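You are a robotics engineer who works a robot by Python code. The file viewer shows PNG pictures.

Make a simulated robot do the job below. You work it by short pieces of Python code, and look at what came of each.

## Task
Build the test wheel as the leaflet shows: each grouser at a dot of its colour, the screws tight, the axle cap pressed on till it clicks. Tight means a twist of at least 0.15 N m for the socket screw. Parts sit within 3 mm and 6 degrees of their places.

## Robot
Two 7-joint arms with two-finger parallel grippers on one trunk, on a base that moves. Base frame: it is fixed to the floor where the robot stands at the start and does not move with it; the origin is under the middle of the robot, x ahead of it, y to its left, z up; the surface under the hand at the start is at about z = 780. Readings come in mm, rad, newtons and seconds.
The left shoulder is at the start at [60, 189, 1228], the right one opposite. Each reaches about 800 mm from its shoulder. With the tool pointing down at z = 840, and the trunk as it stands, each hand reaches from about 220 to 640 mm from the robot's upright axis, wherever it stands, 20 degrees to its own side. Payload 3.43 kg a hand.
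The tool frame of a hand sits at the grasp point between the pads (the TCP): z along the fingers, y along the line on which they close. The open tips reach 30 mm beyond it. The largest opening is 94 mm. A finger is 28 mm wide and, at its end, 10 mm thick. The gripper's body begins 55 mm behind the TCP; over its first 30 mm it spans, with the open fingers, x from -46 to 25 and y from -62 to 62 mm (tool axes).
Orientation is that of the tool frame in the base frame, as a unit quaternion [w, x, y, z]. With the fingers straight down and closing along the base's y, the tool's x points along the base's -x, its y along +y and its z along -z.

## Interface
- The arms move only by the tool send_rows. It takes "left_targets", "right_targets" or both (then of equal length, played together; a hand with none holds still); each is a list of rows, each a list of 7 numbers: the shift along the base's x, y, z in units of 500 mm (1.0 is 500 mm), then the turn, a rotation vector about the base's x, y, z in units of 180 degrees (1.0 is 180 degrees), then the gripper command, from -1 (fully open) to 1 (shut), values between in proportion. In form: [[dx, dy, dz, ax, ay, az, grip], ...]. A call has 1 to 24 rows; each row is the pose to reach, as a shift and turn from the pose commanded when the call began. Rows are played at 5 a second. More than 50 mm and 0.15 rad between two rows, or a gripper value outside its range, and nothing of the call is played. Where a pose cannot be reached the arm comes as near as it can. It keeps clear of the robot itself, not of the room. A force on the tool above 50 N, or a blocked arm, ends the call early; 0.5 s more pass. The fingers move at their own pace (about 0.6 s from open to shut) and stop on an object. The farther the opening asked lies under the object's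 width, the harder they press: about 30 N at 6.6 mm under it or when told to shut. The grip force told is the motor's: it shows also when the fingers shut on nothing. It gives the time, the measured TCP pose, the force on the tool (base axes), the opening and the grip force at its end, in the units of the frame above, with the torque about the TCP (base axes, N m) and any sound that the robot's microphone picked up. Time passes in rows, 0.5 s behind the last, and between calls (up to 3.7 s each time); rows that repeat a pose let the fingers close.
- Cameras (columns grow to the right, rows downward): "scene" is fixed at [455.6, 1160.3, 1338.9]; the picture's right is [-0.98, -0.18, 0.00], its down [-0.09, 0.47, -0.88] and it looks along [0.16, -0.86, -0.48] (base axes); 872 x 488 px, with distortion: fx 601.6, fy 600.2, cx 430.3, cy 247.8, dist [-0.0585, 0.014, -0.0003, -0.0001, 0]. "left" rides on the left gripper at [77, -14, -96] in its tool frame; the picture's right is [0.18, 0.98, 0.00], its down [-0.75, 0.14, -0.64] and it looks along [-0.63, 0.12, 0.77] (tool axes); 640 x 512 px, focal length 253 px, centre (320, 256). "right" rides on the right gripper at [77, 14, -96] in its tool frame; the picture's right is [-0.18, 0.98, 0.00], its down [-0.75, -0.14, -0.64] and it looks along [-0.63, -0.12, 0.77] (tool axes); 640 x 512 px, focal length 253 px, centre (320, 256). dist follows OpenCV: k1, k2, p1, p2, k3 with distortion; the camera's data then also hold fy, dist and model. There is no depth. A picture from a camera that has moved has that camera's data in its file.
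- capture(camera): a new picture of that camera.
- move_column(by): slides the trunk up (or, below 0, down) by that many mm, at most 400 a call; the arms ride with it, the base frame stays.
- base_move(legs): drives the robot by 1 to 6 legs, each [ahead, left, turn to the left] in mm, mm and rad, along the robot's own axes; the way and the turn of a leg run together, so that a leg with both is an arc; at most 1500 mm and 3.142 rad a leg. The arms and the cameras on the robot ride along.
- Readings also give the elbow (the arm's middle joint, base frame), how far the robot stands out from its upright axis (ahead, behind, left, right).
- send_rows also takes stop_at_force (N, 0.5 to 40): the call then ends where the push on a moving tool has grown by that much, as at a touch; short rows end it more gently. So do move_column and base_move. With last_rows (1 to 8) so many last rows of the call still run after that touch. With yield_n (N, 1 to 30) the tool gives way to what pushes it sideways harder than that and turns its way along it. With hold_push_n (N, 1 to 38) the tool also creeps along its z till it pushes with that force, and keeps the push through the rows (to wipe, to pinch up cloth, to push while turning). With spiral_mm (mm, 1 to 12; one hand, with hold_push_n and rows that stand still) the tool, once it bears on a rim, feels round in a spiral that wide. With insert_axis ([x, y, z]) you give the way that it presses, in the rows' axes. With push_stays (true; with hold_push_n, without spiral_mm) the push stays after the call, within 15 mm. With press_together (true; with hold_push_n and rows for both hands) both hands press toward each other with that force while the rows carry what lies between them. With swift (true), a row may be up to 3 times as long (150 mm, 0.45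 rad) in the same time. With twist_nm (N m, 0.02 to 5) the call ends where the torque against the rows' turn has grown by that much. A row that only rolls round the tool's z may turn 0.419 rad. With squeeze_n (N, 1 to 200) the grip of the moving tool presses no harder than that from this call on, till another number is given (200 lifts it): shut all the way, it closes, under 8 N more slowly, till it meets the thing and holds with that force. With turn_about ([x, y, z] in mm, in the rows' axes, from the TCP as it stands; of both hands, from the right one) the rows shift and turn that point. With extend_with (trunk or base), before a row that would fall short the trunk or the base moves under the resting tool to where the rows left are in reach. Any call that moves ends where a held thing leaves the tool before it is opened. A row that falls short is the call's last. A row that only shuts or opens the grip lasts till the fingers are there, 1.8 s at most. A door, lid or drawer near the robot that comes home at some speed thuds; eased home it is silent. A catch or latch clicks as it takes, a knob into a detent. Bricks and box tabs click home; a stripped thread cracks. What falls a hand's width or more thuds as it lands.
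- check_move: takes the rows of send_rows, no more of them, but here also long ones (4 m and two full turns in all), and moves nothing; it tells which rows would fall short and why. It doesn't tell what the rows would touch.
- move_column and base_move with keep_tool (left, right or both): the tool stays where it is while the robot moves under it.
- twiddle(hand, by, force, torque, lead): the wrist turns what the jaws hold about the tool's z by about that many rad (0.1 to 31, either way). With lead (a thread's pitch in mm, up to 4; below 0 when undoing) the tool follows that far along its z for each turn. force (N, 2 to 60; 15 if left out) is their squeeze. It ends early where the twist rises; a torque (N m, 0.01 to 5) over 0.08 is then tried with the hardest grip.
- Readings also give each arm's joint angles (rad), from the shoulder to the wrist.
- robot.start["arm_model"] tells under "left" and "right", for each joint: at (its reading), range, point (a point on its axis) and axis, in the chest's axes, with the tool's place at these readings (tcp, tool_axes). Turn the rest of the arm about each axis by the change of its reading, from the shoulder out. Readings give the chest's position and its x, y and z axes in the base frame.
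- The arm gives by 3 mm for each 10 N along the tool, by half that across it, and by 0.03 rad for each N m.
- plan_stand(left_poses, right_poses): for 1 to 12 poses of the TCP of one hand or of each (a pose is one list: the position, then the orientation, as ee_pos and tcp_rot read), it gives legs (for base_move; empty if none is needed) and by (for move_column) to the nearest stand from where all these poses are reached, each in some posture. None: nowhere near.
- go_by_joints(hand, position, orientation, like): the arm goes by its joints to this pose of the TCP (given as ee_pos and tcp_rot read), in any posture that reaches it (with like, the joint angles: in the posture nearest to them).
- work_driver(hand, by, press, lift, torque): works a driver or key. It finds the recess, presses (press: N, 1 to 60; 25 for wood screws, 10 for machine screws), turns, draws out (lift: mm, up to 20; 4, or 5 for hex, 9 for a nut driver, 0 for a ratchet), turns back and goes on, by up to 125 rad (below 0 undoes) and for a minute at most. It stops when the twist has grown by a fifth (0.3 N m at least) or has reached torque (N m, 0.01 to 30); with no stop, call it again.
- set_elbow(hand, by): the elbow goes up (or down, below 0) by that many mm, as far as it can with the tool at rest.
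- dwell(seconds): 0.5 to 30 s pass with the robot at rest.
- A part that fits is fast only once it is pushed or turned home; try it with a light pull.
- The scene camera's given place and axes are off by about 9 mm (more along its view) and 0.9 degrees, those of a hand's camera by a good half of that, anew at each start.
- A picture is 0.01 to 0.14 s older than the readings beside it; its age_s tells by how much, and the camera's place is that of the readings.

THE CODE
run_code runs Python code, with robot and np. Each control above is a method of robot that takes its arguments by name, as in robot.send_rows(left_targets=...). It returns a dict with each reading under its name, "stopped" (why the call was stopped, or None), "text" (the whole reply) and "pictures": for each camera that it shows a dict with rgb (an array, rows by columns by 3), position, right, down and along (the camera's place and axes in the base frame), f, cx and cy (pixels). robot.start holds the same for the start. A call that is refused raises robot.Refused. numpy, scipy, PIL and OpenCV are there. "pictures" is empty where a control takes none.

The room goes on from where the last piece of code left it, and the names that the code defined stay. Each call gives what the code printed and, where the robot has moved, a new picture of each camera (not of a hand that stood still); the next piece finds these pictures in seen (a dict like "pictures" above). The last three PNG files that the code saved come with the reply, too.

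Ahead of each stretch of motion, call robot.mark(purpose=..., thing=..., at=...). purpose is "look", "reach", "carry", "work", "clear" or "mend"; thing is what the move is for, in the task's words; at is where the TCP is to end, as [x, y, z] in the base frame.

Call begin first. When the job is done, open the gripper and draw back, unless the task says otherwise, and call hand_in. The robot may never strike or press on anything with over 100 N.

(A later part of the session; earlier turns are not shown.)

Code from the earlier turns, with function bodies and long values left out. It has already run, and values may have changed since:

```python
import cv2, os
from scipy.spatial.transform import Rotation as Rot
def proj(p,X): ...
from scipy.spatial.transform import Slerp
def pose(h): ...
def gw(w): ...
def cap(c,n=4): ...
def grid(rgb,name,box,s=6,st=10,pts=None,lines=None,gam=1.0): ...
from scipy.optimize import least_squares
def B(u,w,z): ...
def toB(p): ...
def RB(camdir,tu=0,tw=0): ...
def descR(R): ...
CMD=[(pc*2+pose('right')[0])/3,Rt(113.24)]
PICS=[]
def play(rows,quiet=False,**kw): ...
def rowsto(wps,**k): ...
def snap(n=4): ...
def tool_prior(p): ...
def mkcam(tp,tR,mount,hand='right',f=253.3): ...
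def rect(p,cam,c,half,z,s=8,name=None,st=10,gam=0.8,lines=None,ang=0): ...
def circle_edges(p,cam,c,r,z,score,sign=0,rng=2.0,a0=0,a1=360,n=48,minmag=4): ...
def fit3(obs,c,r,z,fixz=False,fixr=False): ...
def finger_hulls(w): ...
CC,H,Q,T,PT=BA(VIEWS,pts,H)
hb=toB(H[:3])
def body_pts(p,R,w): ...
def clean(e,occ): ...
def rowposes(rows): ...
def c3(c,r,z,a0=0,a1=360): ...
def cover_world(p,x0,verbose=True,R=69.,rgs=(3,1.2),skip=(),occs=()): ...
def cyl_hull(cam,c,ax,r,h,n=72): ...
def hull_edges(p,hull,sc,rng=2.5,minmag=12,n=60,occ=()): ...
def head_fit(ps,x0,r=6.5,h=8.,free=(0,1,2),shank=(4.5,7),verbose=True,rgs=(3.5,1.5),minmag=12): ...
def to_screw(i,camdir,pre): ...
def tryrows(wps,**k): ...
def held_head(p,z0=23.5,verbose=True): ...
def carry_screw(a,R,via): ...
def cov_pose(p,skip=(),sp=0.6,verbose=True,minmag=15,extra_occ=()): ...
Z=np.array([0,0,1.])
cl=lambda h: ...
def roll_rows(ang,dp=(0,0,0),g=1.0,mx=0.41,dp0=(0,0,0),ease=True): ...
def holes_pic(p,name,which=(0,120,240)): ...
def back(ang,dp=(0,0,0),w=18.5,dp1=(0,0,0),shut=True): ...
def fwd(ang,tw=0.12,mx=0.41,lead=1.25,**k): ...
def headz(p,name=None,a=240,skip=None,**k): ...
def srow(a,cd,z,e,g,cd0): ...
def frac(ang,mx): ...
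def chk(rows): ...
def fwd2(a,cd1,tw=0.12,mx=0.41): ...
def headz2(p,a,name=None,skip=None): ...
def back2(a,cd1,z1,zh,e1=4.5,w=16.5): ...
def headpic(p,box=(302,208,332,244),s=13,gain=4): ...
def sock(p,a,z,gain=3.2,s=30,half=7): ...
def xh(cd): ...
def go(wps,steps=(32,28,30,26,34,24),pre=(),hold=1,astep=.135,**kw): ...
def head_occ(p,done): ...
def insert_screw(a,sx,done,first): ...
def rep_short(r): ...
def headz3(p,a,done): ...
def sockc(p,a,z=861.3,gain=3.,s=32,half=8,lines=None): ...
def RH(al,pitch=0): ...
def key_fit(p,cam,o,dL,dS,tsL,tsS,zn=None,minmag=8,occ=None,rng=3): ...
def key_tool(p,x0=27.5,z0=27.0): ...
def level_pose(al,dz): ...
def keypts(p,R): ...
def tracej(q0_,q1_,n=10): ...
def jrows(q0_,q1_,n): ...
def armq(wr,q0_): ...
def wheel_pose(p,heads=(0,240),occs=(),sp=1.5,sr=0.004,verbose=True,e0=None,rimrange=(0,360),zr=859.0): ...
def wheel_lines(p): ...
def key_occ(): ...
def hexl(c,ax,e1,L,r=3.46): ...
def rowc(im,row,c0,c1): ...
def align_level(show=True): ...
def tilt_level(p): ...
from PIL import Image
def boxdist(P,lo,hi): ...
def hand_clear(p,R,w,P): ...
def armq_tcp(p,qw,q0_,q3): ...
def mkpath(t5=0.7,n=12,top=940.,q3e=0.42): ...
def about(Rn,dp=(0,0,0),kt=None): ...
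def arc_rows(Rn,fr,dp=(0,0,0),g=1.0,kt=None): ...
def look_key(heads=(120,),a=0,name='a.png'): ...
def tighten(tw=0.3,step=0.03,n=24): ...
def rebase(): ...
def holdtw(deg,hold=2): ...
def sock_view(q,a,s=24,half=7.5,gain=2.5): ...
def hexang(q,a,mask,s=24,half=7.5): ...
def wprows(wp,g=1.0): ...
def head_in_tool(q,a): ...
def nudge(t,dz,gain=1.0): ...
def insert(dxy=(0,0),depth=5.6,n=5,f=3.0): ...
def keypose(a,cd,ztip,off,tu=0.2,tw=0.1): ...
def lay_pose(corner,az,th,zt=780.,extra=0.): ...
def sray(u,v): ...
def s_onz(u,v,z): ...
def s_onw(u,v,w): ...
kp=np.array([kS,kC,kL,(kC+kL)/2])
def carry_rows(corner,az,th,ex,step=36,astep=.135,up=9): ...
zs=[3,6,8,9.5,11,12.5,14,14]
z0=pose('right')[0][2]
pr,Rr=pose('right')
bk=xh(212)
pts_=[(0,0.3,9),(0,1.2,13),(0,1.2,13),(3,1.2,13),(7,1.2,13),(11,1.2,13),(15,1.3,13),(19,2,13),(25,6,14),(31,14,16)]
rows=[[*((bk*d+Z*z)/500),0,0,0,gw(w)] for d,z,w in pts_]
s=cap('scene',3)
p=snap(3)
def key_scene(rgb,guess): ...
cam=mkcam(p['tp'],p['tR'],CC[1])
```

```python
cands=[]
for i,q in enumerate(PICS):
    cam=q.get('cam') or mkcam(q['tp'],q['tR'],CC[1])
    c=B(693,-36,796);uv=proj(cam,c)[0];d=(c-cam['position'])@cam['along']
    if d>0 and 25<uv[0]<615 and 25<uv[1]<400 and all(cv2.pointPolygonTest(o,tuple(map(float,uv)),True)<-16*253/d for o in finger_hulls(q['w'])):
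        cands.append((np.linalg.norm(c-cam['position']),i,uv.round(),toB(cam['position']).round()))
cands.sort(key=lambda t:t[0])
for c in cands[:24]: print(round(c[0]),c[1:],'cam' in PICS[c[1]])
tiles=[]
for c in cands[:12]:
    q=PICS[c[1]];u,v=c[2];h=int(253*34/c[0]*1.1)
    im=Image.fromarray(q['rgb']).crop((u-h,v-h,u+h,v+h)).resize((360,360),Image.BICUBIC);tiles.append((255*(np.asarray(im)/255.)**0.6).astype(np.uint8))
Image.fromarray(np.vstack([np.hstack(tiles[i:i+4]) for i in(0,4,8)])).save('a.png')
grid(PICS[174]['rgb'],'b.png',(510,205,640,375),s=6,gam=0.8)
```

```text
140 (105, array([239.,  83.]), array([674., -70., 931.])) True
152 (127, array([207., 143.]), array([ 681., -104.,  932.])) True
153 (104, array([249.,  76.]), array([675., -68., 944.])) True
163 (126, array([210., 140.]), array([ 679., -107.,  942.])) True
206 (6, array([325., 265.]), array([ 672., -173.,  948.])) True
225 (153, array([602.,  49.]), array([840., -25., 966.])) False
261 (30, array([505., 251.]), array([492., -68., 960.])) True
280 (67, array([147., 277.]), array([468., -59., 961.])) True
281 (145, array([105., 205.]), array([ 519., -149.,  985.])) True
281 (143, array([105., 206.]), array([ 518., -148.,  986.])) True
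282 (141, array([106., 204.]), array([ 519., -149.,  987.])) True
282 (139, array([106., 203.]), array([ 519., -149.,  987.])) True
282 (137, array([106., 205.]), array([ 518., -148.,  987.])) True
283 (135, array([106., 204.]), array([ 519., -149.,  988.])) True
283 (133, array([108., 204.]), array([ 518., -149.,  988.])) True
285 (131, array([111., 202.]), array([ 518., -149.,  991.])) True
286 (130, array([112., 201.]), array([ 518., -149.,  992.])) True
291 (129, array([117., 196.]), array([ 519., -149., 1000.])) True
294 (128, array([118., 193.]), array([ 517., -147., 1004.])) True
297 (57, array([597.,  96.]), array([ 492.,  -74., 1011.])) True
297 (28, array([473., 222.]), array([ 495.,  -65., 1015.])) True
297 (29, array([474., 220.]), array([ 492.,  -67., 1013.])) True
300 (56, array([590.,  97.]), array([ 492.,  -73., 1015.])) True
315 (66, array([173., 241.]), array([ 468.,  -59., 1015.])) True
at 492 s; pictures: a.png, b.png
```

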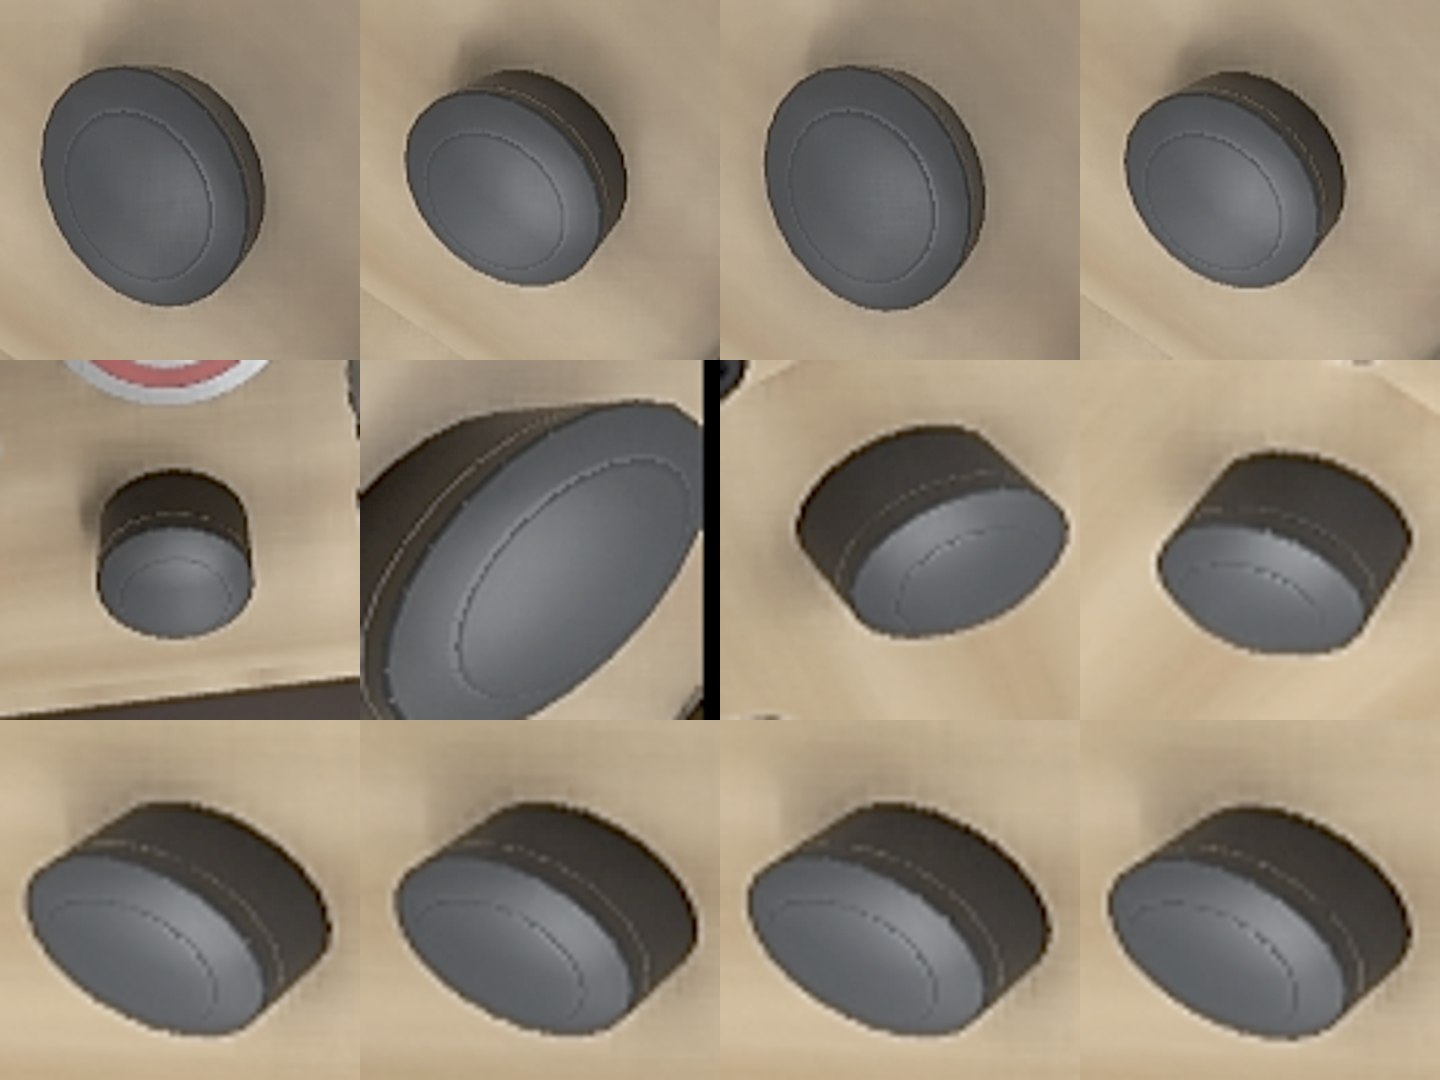

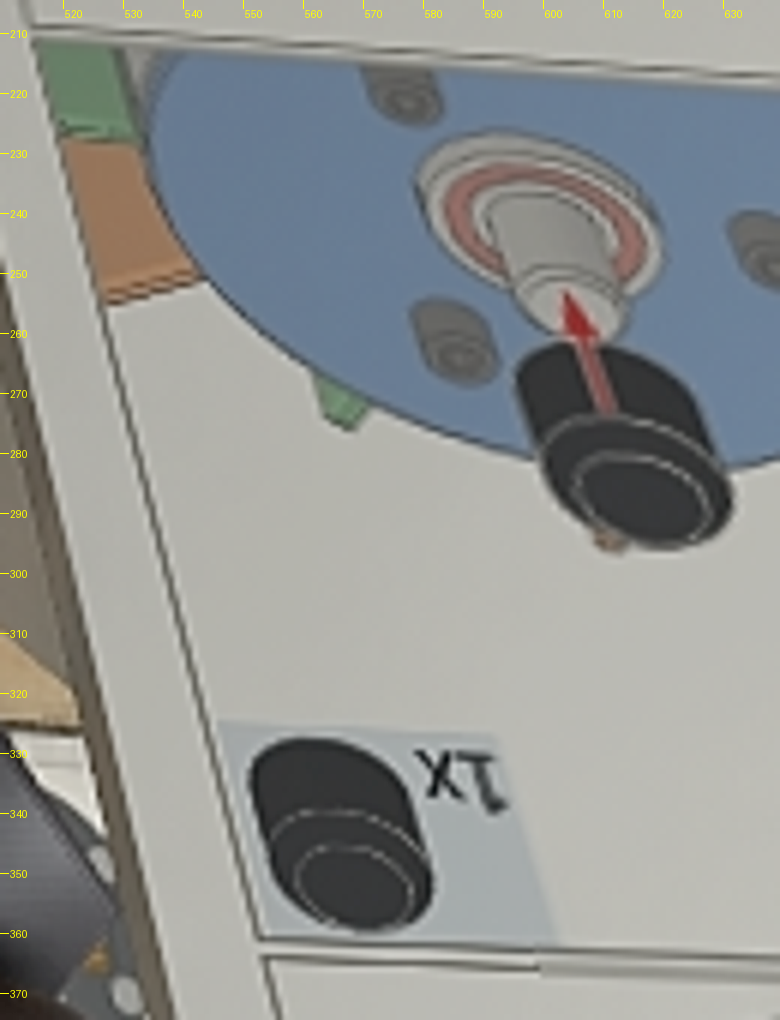

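```python
def cap_hull(cam,c,r,h1,h2,ax=Z):
    a=np.linspace(0,2*np.pi,72,endpoint=False);e1=np.cross(ax,[0,1.,0.01]);e1/=np.linalg.norm(e1);e2=np.cross(ax,e1);ring=np.outer(np.cos(a),e1)+np.outer(np.sin(a),e2)
    V=np.vstack([c+ring*r,c+ax*h1+ring*r,c+ax*h2+ring*r*0.7,[c+ax*(h2+0.5)]])
    return cv2.convexHull(proj(cam,V).astype(np.float32))
def cap_fit(ps,x,free,rgs=(6,3,1.5),ch=0):
    x=np.array(x,float);free=list(free)
    hl=lambda q,y:cap_hull(q['cam'],B(*y[:3]),*y[3:6])
    for rg in rgs:
        ob=[hull_edges(q,hl(q,x),q['rgb'][...,ch].astype(float),rg,minmag=8,occ=finger_hulls(q['w'])) for q in ps]
        def f(v):
            y=x.copy();y[free]=v;o=[]
            for q,e in zip(ps,ob):
                h_=hl(q,y);o+=[cv2.pointPolygonTest(h_,tuple(map(float,u)),True) for u in e]
            return np.array(o)
        s_=least_squares(f,x[free],jac=lambda v:np.array([(f(v+d)-f(v-d))/.1 for d in .05*np.eye(len(v))]).T,loss='soft_l1',f_scale=.3);x[free]=s_.x
    print('cap',x.round(2),[len(e) for e in ob],'med %.2f'%np.median(abs(s_.fun)));return x
ps=[PICS[i] for i in(105,127,104,126,6,30,67,145)]
CAP=cap_fit(ps,[693,-36,785,16,18,21],range(6))
for q in ps: cap_fit([q],CAP,(0,1),rgs=(3,1.5))
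tiles=[]
for q in ps:
    u,v=proj(q['cam'],B(*CAP[:2],795))[0].round().astype(int)
    grid(q['rgb'],'t.png',(u-45,v-45,u+45,v+45),s=4,st=0,lines=[cl(cap_hull(q['cam'],B(*CAP[:3]),*CAP[3:])),proj(q['cam'],c3(CAP[:2],CAP[3],CAP[2]+CAP[4])),proj(q['cam'],c3(CAP[:2],CAP[3]*.7,CAP[2]+CAP[5]))],gam=0.6);tiles.append(np.asarray(Image.open('t.png')))
Image.fromarray(np.vstack([np.hstack(tiles[i:i+4]) for i in(0,4)])).save('a.png')
```

```text
cap [695.21 -31.99 785.33  16.    16.79  21.76] [60, 59, 60, 60, 60, 60, 60, 60] med 0.40
cap [695.36 -31.98 785.33  16.    16.79  21.76] [60] med 0.19
cap [695.31 -32.52 785.33  16.    16.79  21.76] [60] med 0.18
cap [694.77 -32.01 785.33  16.    16.79  21.76] [60] med 0.14
cap [695.22 -32.16 785.33  16.    16.79  21.76] [60] med 0.15
cap [695.2  -30.7  785.33  16.    16.79  21.76] [60] med 0.20
cap [695.48 -31.8  785.33  16.    16.79  21.76] [60] med 0.22
cap [694.59 -31.41 785.33  16.    16.79  21.76] [60] med 0.22
cap [695.52 -31.69 785.33  16.    16.79  21.76] [60] med 0.17
at 492 s; pictures: t.png, a.png
```

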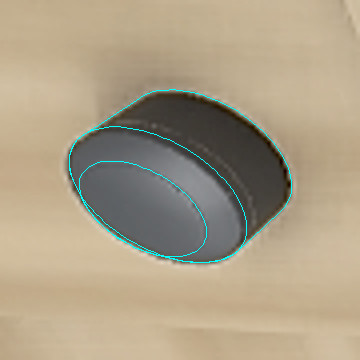

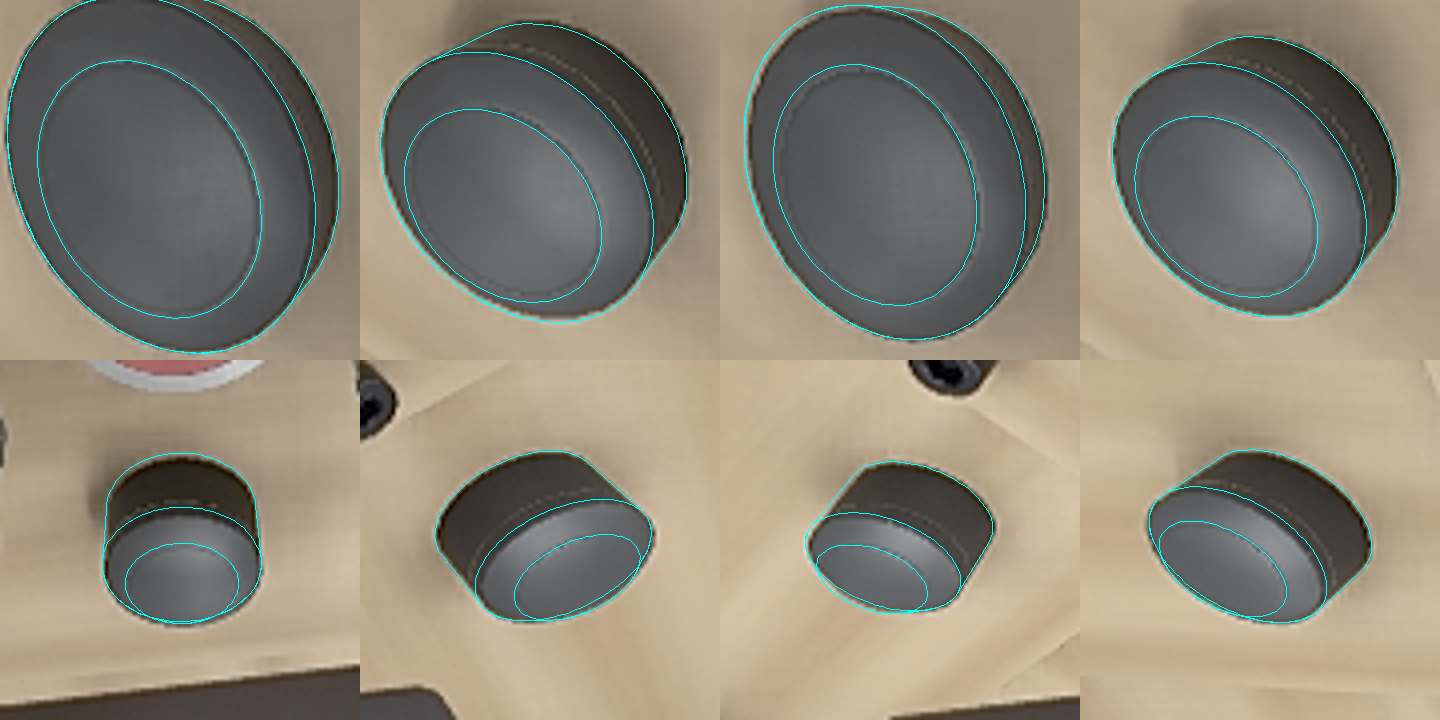

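```python
Rc=RB(285);pc_=B(CAP[0],CAP[1],818.3)
Rm=Slerp([0,1],Rot.from_matrix([CMD[1],Rc]))([.45,.92]).as_matrix()
W=[(B(795,10,868),Rm[0],gw(34)),(pc_+B(14,6,46),Rm[1],gw(52)),(pc_+Z*30,Rc,gw(52))]
rows=rowsto(W,step=30,astep=.12)
for a,Ra,w_ in rowposes(rows):
    P_=body_pts(a,Ra,w_);print(toB(a).round(),descR(Ra).round(),'tips',P_[:4,2].min().round(),'body',P_[4:,2].min().round(),'maxw',P_[:,1].max().round())
robot.mark(purpose='reach',thing='axle cap',at=pc_.tolist())
r=go(W,steps=(30,28,26,32,24),astep=.12)
p=snap(4);p['cam']=mkcam(*tool_prior(p),CC[1])
x=cap_fit([p],CAP,(0,1));x=cap_fit([p],x,(0,1,2))
print('cap in tool',((B(*x[:3])-p['tp'])@p['tR']).round(2))
grid(p['rgb'],'a.png',(220,130,420,290),s=6,lines=[cl(cap_hull(p['cam'],B(*x[:3]),*x[3:]))],gam=0.6)
```

```text
[841.  30. 836.] [298.  37.   9.] tips 798.0 body 834.0 maxw 91.0
[826.  24. 846.] [297.  32.   7.] tips 808.0 body 853.0 maxw 86.0
[809.  16. 858.] [295.  27.   5.] tips 819.0 body 874.0 maxw 79.0
[792.   9. 868.] [293.  21.   4.] tips 829.0 body 893.0 maxw 72.0
[767.  -2. 867.] [291.  16.   3.] tips 829.0 body 900.0 maxw 61.0
[742. -12. 866.] [289.  10.   1.] tips 830.0 body 907.0 maxw 50.0
[716. -23. 865.] [287.   5.   1.] tips 832.0 body 914.0 maxw 39.0
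[700. -30. 854.] [285.   1.   0.] tips 823.0 body 908.0 maxw 31.0
[695. -32. 848.] [285.  -0.   0.] tips 818.0 body 903.0 maxw 28.0
t 494.3 cmd [695.21 -31.99 848.3 ] [285.  -0.   0.] | read [695.42 -32.38 849.5 ] [284.55  -0.26  -0.22] | cam [695.42 -32.38 849.5 ] [284.55  -0.26  -0.22]
   F [-0.21  1.29  0.2 ] T [-0.    0.02 -0.02] w 51.8 gf 0.0 q [0.906, 1.29, -0.08, 1.442, -0.002, 0.497, -1.161] chest z 1208.4 stopped None
cap [694.83 -31.05 785.33  16.    16.79  21.76] [60] med 0.23
cap [694.85 -31.68 786.65  16.    16.79  21.76] [60] med 0.08
cap in tool [-0.98  0.03 62.85]
at 494 s; pictures: scene, right, a.png
```

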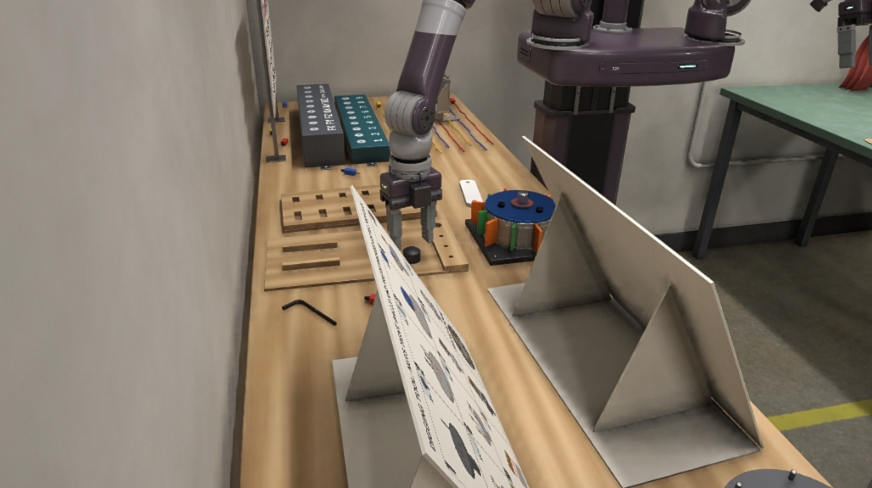

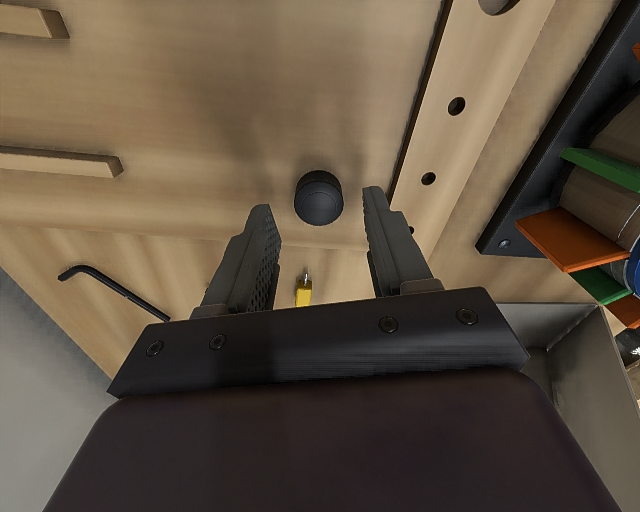

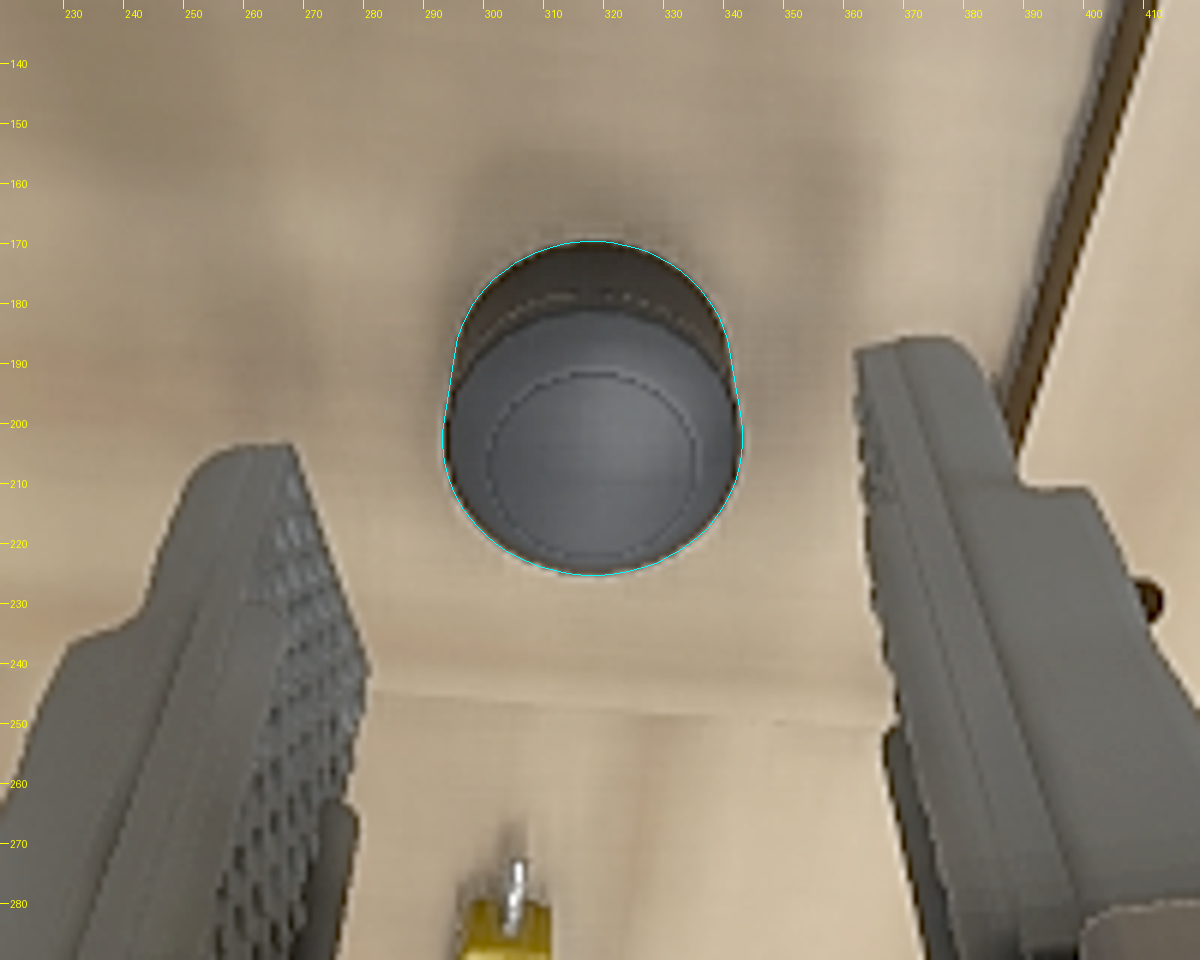

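```python
d=-0.8*CMD[1][:,0]
rows=[[*((d*f-Z*z)/500),0,0,0,g] for f,z,g in((.5,9,gw(50)),(1,20,gw(46)),(1,27,gw(42)),(1,29,gw(39)),(1,29,gw(39)),(1,29,gw(22)),(1,29,1.0),(1,29,1.0))];chk(rows)
r=play(rows)
p=snap(4);p['cam']=mkcam(*tool_prior(p),CC[1])
x=cap_fit([p],CAP,(0,1));x=cap_fit([p],x,(0,1,2))
print('cap in tool',((B(*x[:3])-tool_prior(p)[0])@tool_prior(p)[1]).round(2))
grid(p['rgb'],'a.png',(250,150,390,280),s=7,lines=[cl(cap_hull(p['cam'],B(*x[:3]),*x[3:]))],gam=0.6)
```

```text
t 496.2 cmd [695.   -31.22 819.3 ] [285.  -0.   0.] | read [695.28 -32.21 821.7 ] [284.44   0.09   0.07] | cam [695.28 -32.21 821.7 ] [284.44   0.09   0.07]
   F [0.43 0.25 0.7 ] T [-0.04  0.01  0.01] w 30.9 gf 29.8 q [0.906, 1.36, -0.066, 1.382, 0.0, 0.464, -1.162] chest z 1208.4 stopped None
cap [694.69 -31.27 785.33  16.    16.79  21.76] [35] med 0.28
cap [694.75 -32.03 786.68  16.    16.79  21.76] [35] med 0.13
cap in tool [-0.12 -0.04 34.49]
at 496 s; pictures: scene, right, a.png
```

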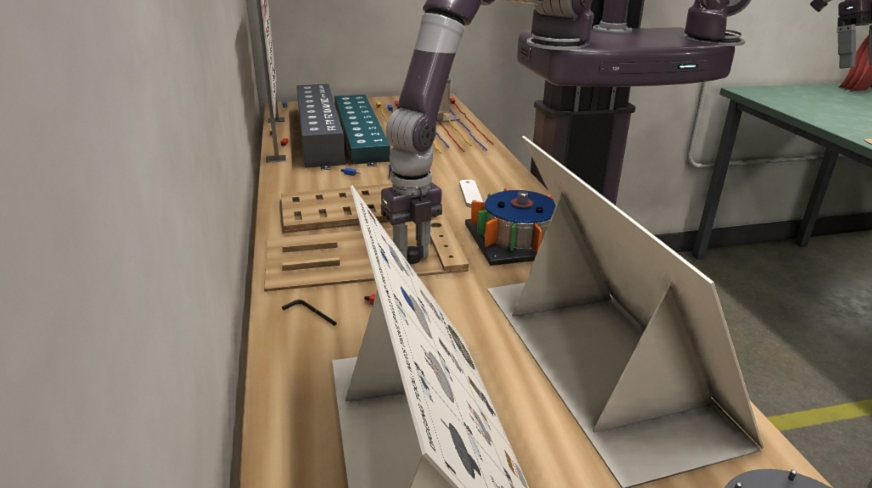

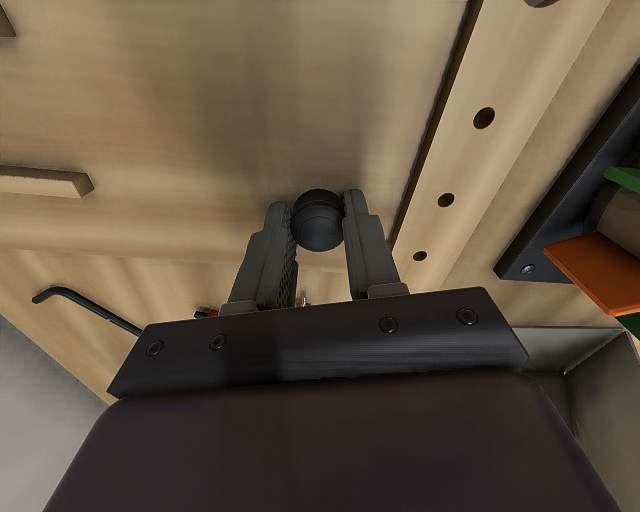

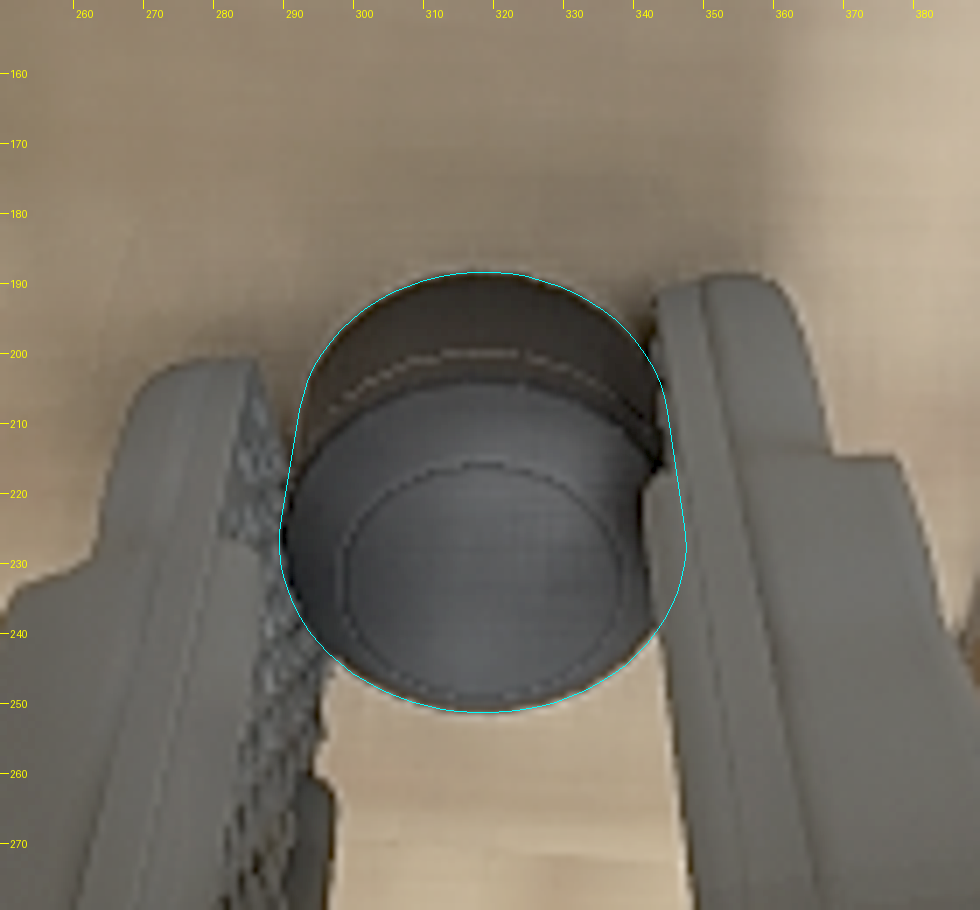

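```python
CT=(B(*x[:3])-tool_prior(p)[0])@tool_prior(p)[1];PC0=p
obs=[]
for i in(161,162,163,164,165,171,174):
    q=PICS[i];sc=q['rgb'][...,0].astype(float)
    e=clean(circle_edges(q,q['cam'],hb[:2],8.8,877.3,sc,-1,rng=1.6,n=48,minmag=25),finger_hulls(q['w']))
    if len(e)>10: print(i,fit3([(q['cam'],e)],hb[:2],8.8,877.3,fixz=True));obs.append((q['cam'],e))
print(fit3(obs,hb[:2],8.8,877.3),hb)
tiles=[]
for i in(161,163,171,174):
    q=PICS[i];u,v=proj(q['cam'],B(*hb[:2],872))[0].round().astype(int)
    grid(q['rgb'],'t.png',(u-40,v-40,u+40,v+40),s=6,st=0,lines=[proj(q['cam'],c3(hb[:2],10,875.8)),proj(q['cam'],c3(hb[:2],10,859))]);tiles.append(np.asarray(Image.open('t.png')))
Image.fromarray(np.hstack(tiles)).save('t.png')
```

```text
161 (array([475.31, -73.81, 877.3 ,   8.39]), 0.106, 48)
162 (array([475.5 , -73.91, 877.3 ,   8.31]), 0.119, 48)
163 (array([475.49, -73.82, 877.3 ,   8.34]), 0.146, 47)
164 (array([475.59, -73.75, 877.3 ,   8.32]), 0.245, 48)
165 (array([475.55, -73.71, 877.3 ,   8.37]), 0.167, 48)
171 (array([476.06, -74.7 , 877.3 ,   8.91]), 0.193, 33)
174 (array([476.17, -74.39, 877.3 ,   8.75]), 0.148, 33)
(array([475.32, -74.16, 878.51,   8.37]), 0.196, 305) [475.91 -74.1  849.15]
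at 496 s; pictures: t.png
```

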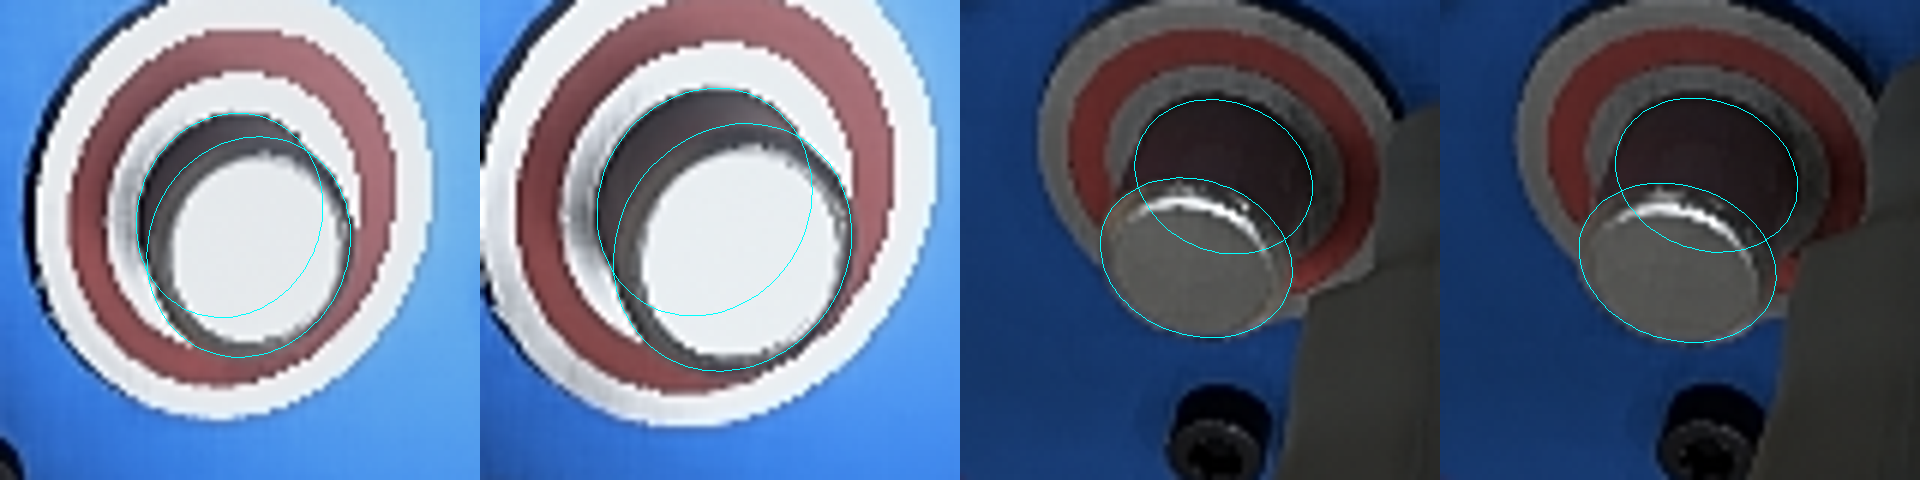

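```python
AX=np.array([475.6,-74.1]);ZA=877.7
ph=B(*AX,ZA+4.5+34.5)-CMD[1]@np.array([-0.3,0,0])+B(0.3,0,-0.5)
W=[(CMD[0]+Z*25,Rc,1.0),(B(668,-38,885),Rc,1.0),(B(600,-51,922),Rc,1.0),(B(515,-67,930),Rc,1.0),(ph+B(5,1,7),Rc,1.0),(ph,Rc,1.0)]
robot.mark(purpose='carry',thing='axle cap',at=(ph-Z*18).tolist())
r=go(W,steps=(32,30,28,34,26))
def look_cap(name='a.png'):
    p=snap(4);tp0,tR0=tool_prior(p);cam0=mkcam(tp0,tR0,CC[1])
    oc=cap_hull(cam0,tp0+tR0@CT,17,17,23,ax=-tR0[:,2])
    T=wheel_pose(p,heads=(0,240,120),occs=[oc])
    x=cap_fit([p],np.r_[toB(T[0]+T[1]@CT),CAP[3:]],(0,1,2),rgs=(3,1.5),ch=2)
    print('cap bottom (held as gripped)',toB(T[0]+T[1]@CT).round(2),'axle',AX,'tilt',descR(T[1]).round(2),'cap in tool',((B(*x[:3])-T[0])@T[1]).round(2))
    grid(p['rgb'],name,(200,90,440,310),s=5,lines=wheel_lines(p)+[cl(cap_hull(p['cam'],B(*x[:3]),*x[3:]))],gam=0.6)
    return p,T,x
p,T,x=look_cap()
```

```text
t 499.5 cmd [475.98 -74.39 916.2 ] [285.  -0.  -0.] | read [476.26 -75.55 917.9 ] [284.6   -0.09  -0.07] | cam [476.26 -75.55 917.9 ] [284.6   -0.09  -0.07]
   F [-0.03 -0.32 -0.5 ] T [ 0.01 -0.02  0.  ] w 30.9 gf 29.8 q [0.553, 0.735, 0.197, 2.204, 0.028, 0.009, -0.836] chest z 1209.3 stopped None
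pose [476.93 -74.62 918.13] shift [0.71 0.7  0.33] turn [-0.48  0.29  0.08] extra [-0.16 -0.45  0.45  0.83] [90, 20, 18] [60, 59, 6] med 0.17
cap [476.78 -74.53 883.28  16.    16.79  21.76] [35] med 0.12
cap bottom (held as gripped) [476.73 -74.88 883.64] axle [475.6 -74.1] tilt [284.65  -0.35  -0.64] cap in tool [-0.45 -0.18 34.84]
at 500 s; pictures: scene, right, a.png
```

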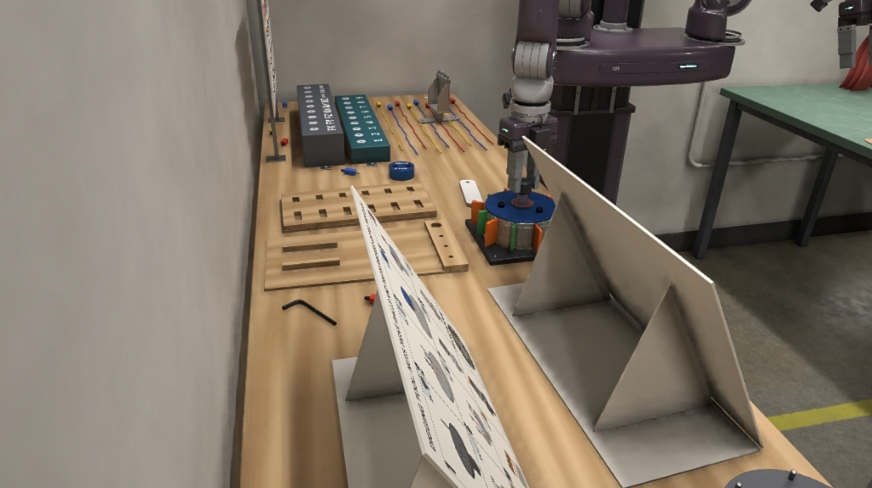

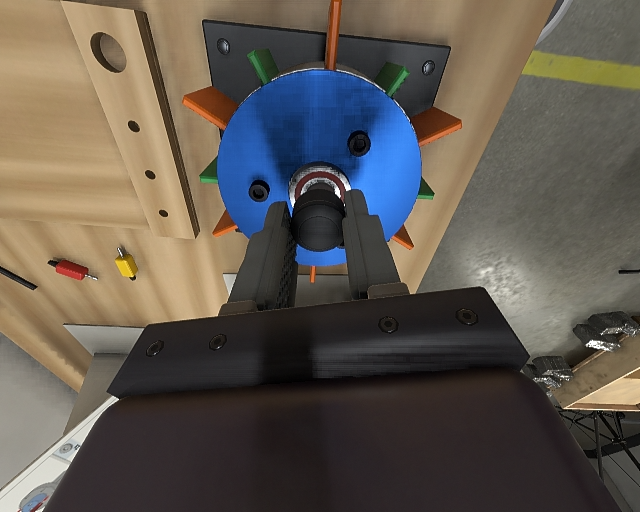

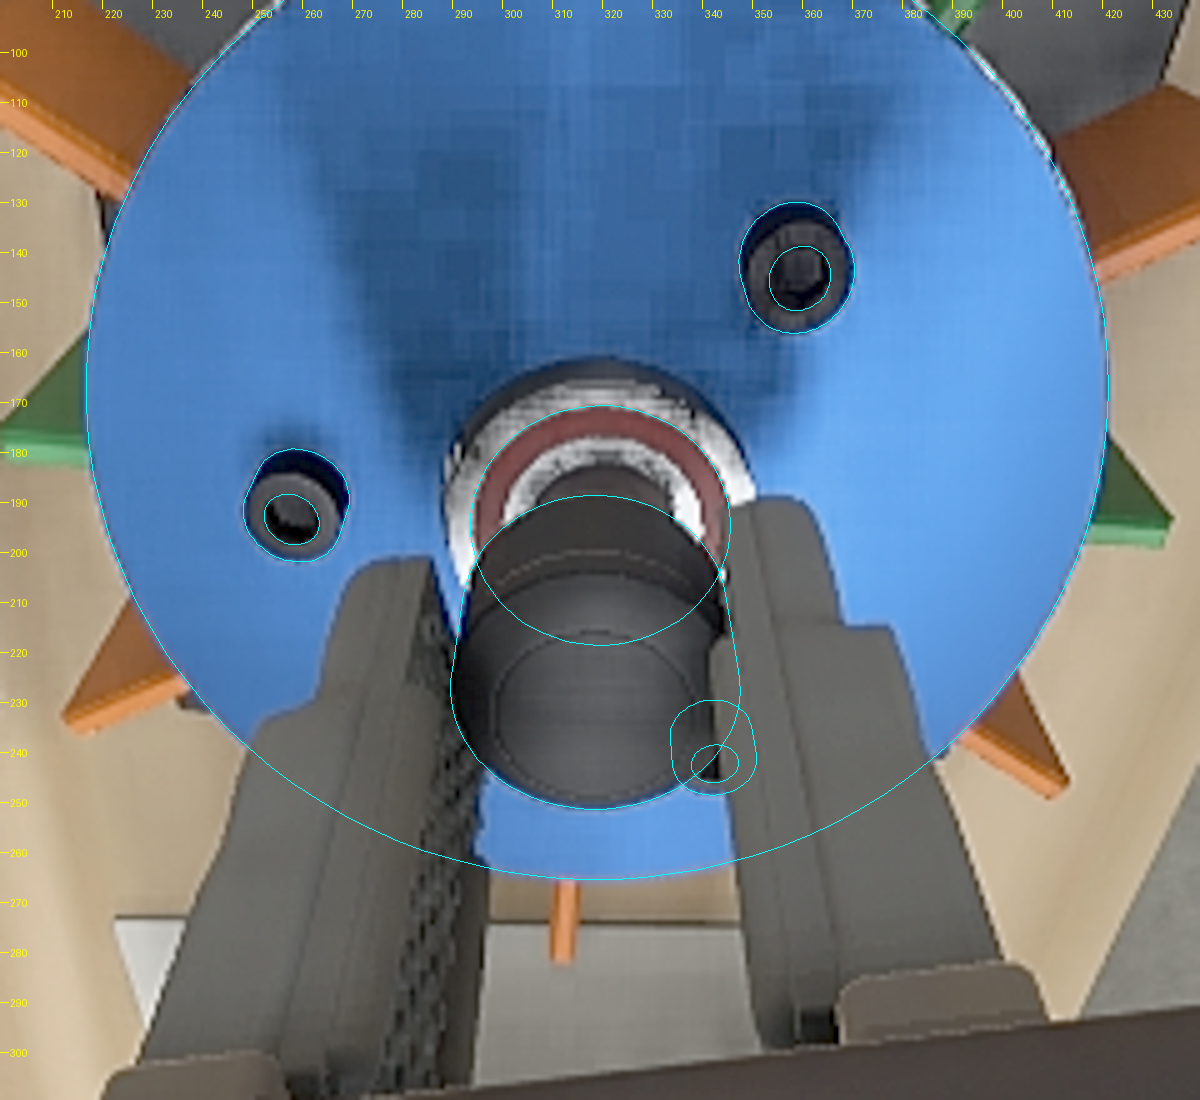

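```python
d=B(-0.9,0.5,0)
rows=[[*((d*f-Z*z)/500),0,0,0,1.0] for f,z in((1,2.5),(1,5.0),(1,5.0))]
r=play(rows,stop_at_force=4)
p,T,x=look_cap()
```

```text
t 500.3 cmd [475.08 -73.89 911.2 ] [285.  -0.  -0.] | read [476.45 -74.87 911.6 ] [284.6   -0.01  -0.16] | cam [476.45 -74.87 911.6 ] [284.6   -0.01  -0.16]
   F [ 0.03 -0.45 -0.5 ] T [ 0.02 -0.02 -0.02] w 30.9 gf 29.4 q [0.548, 0.75, 0.204, 2.192, 0.03, -0.002, -0.834] chest z 1209.3 stopped None
pose [476.14 -73.74 912.59] shift [0.6  0.35 0.65] turn [-0.62  0.54  0.11] extra [-0.36 -0.56  0.14  0.56] [89, 19, 16] [60, 60, 10] med 0.16
cap [475.82 -73.84 877.86  16.    16.79  21.76] [34] med 0.15
cap bottom (held as gripped) [475.8  -74.1  878.11] axle [475.6 -74.1] tilt [284.72  -0.58  -0.82] cap in tool [-0.38 -0.13 34.73]
at 500 s; pictures: scene, right, a.png
```

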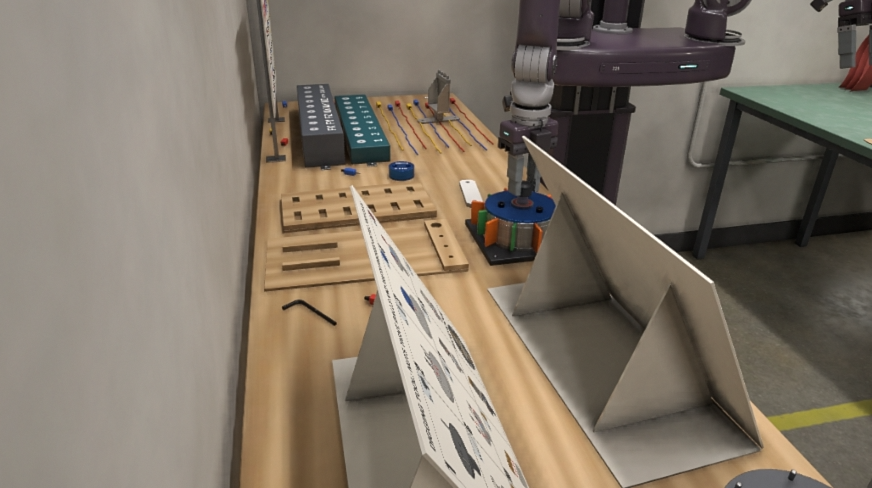

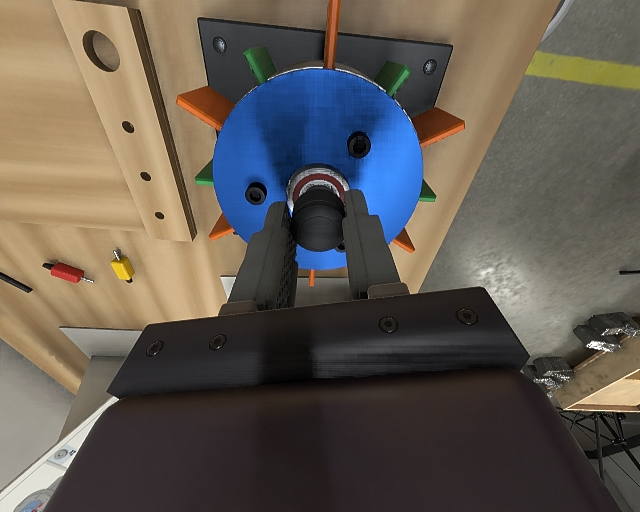

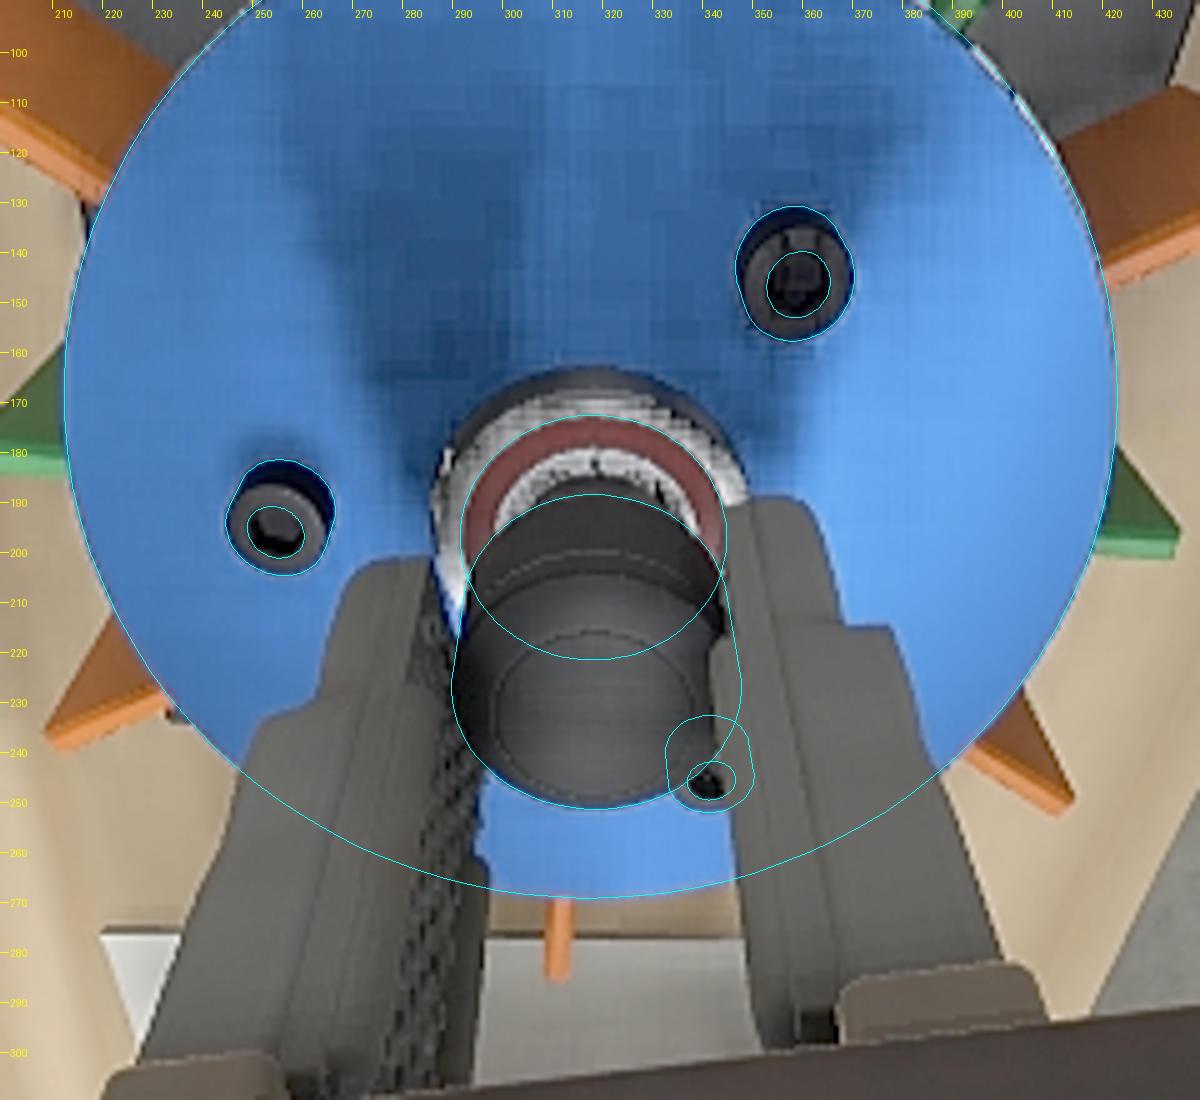

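```python
robot.mark(purpose='work',thing='axle cap (press on till it clicks)',at=(CMD[0]-Z*15).tolist())
z0=pose('right')[0][2];zc0=CMD[0][2]
rows=[[0,0,-z/500,0,0,0,1.0] for z in(1.5,3,5,7,9,11,12.5,14,15.5,17,18.5,20)];chk(rows)
r=play(rows,stop_at_force=6);print('sank',z0-pose('right')[0][2])
p,T,x=look_cap()
```

```text
t 502.3 cmd [475.08 -73.89 891.2 ] [285.  -0.  -0.] | read [476.48 -73.79 902.6 ] [284.6   -0.1   -0.24] | cam [476.48 -73.79 902.6 ] [284.6   -0.1   -0.24]
   F [-0.53 -0.21  1.  ] T [-0.04 -0.02 -0.01] w 30.9 gf 29.9 q [0.546, 0.777, 0.223, 2.168, -0.005, -0.023, -0.798] chest z 1209.3 stopped stopped in row 7 (right hand): the force on the tool changed by as much as was asked; the commanded pose now lies on the row's line, as far along as the tool got
  >> stopped in row 7 (right hand): the force on the tool changed by as much as was asked; the commanded pose now lies on the row's line, as far along as the tool got
sank 9.0
pose [475.57 -73.72 902.36] shift [ 0.44 -0.01 -0.6 ] turn [-0.37  0.22  0.07] extra [-0.13 -0.17  0.57  0.8 ] [91, 16, 0] [60, 60, 19] med 0.16
cap [475.5  -73.77 867.56  16.    16.79  21.76] [33] med 0.21
cap bottom (held as gripped) [475.37 -73.97 867.87] axle [475.6 -74.1] tilt [284.67  -0.34  -0.63] cap in tool [-0.29 -0.23 34.8 ]
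at 502 s; pictures: scene, right, a.png
```

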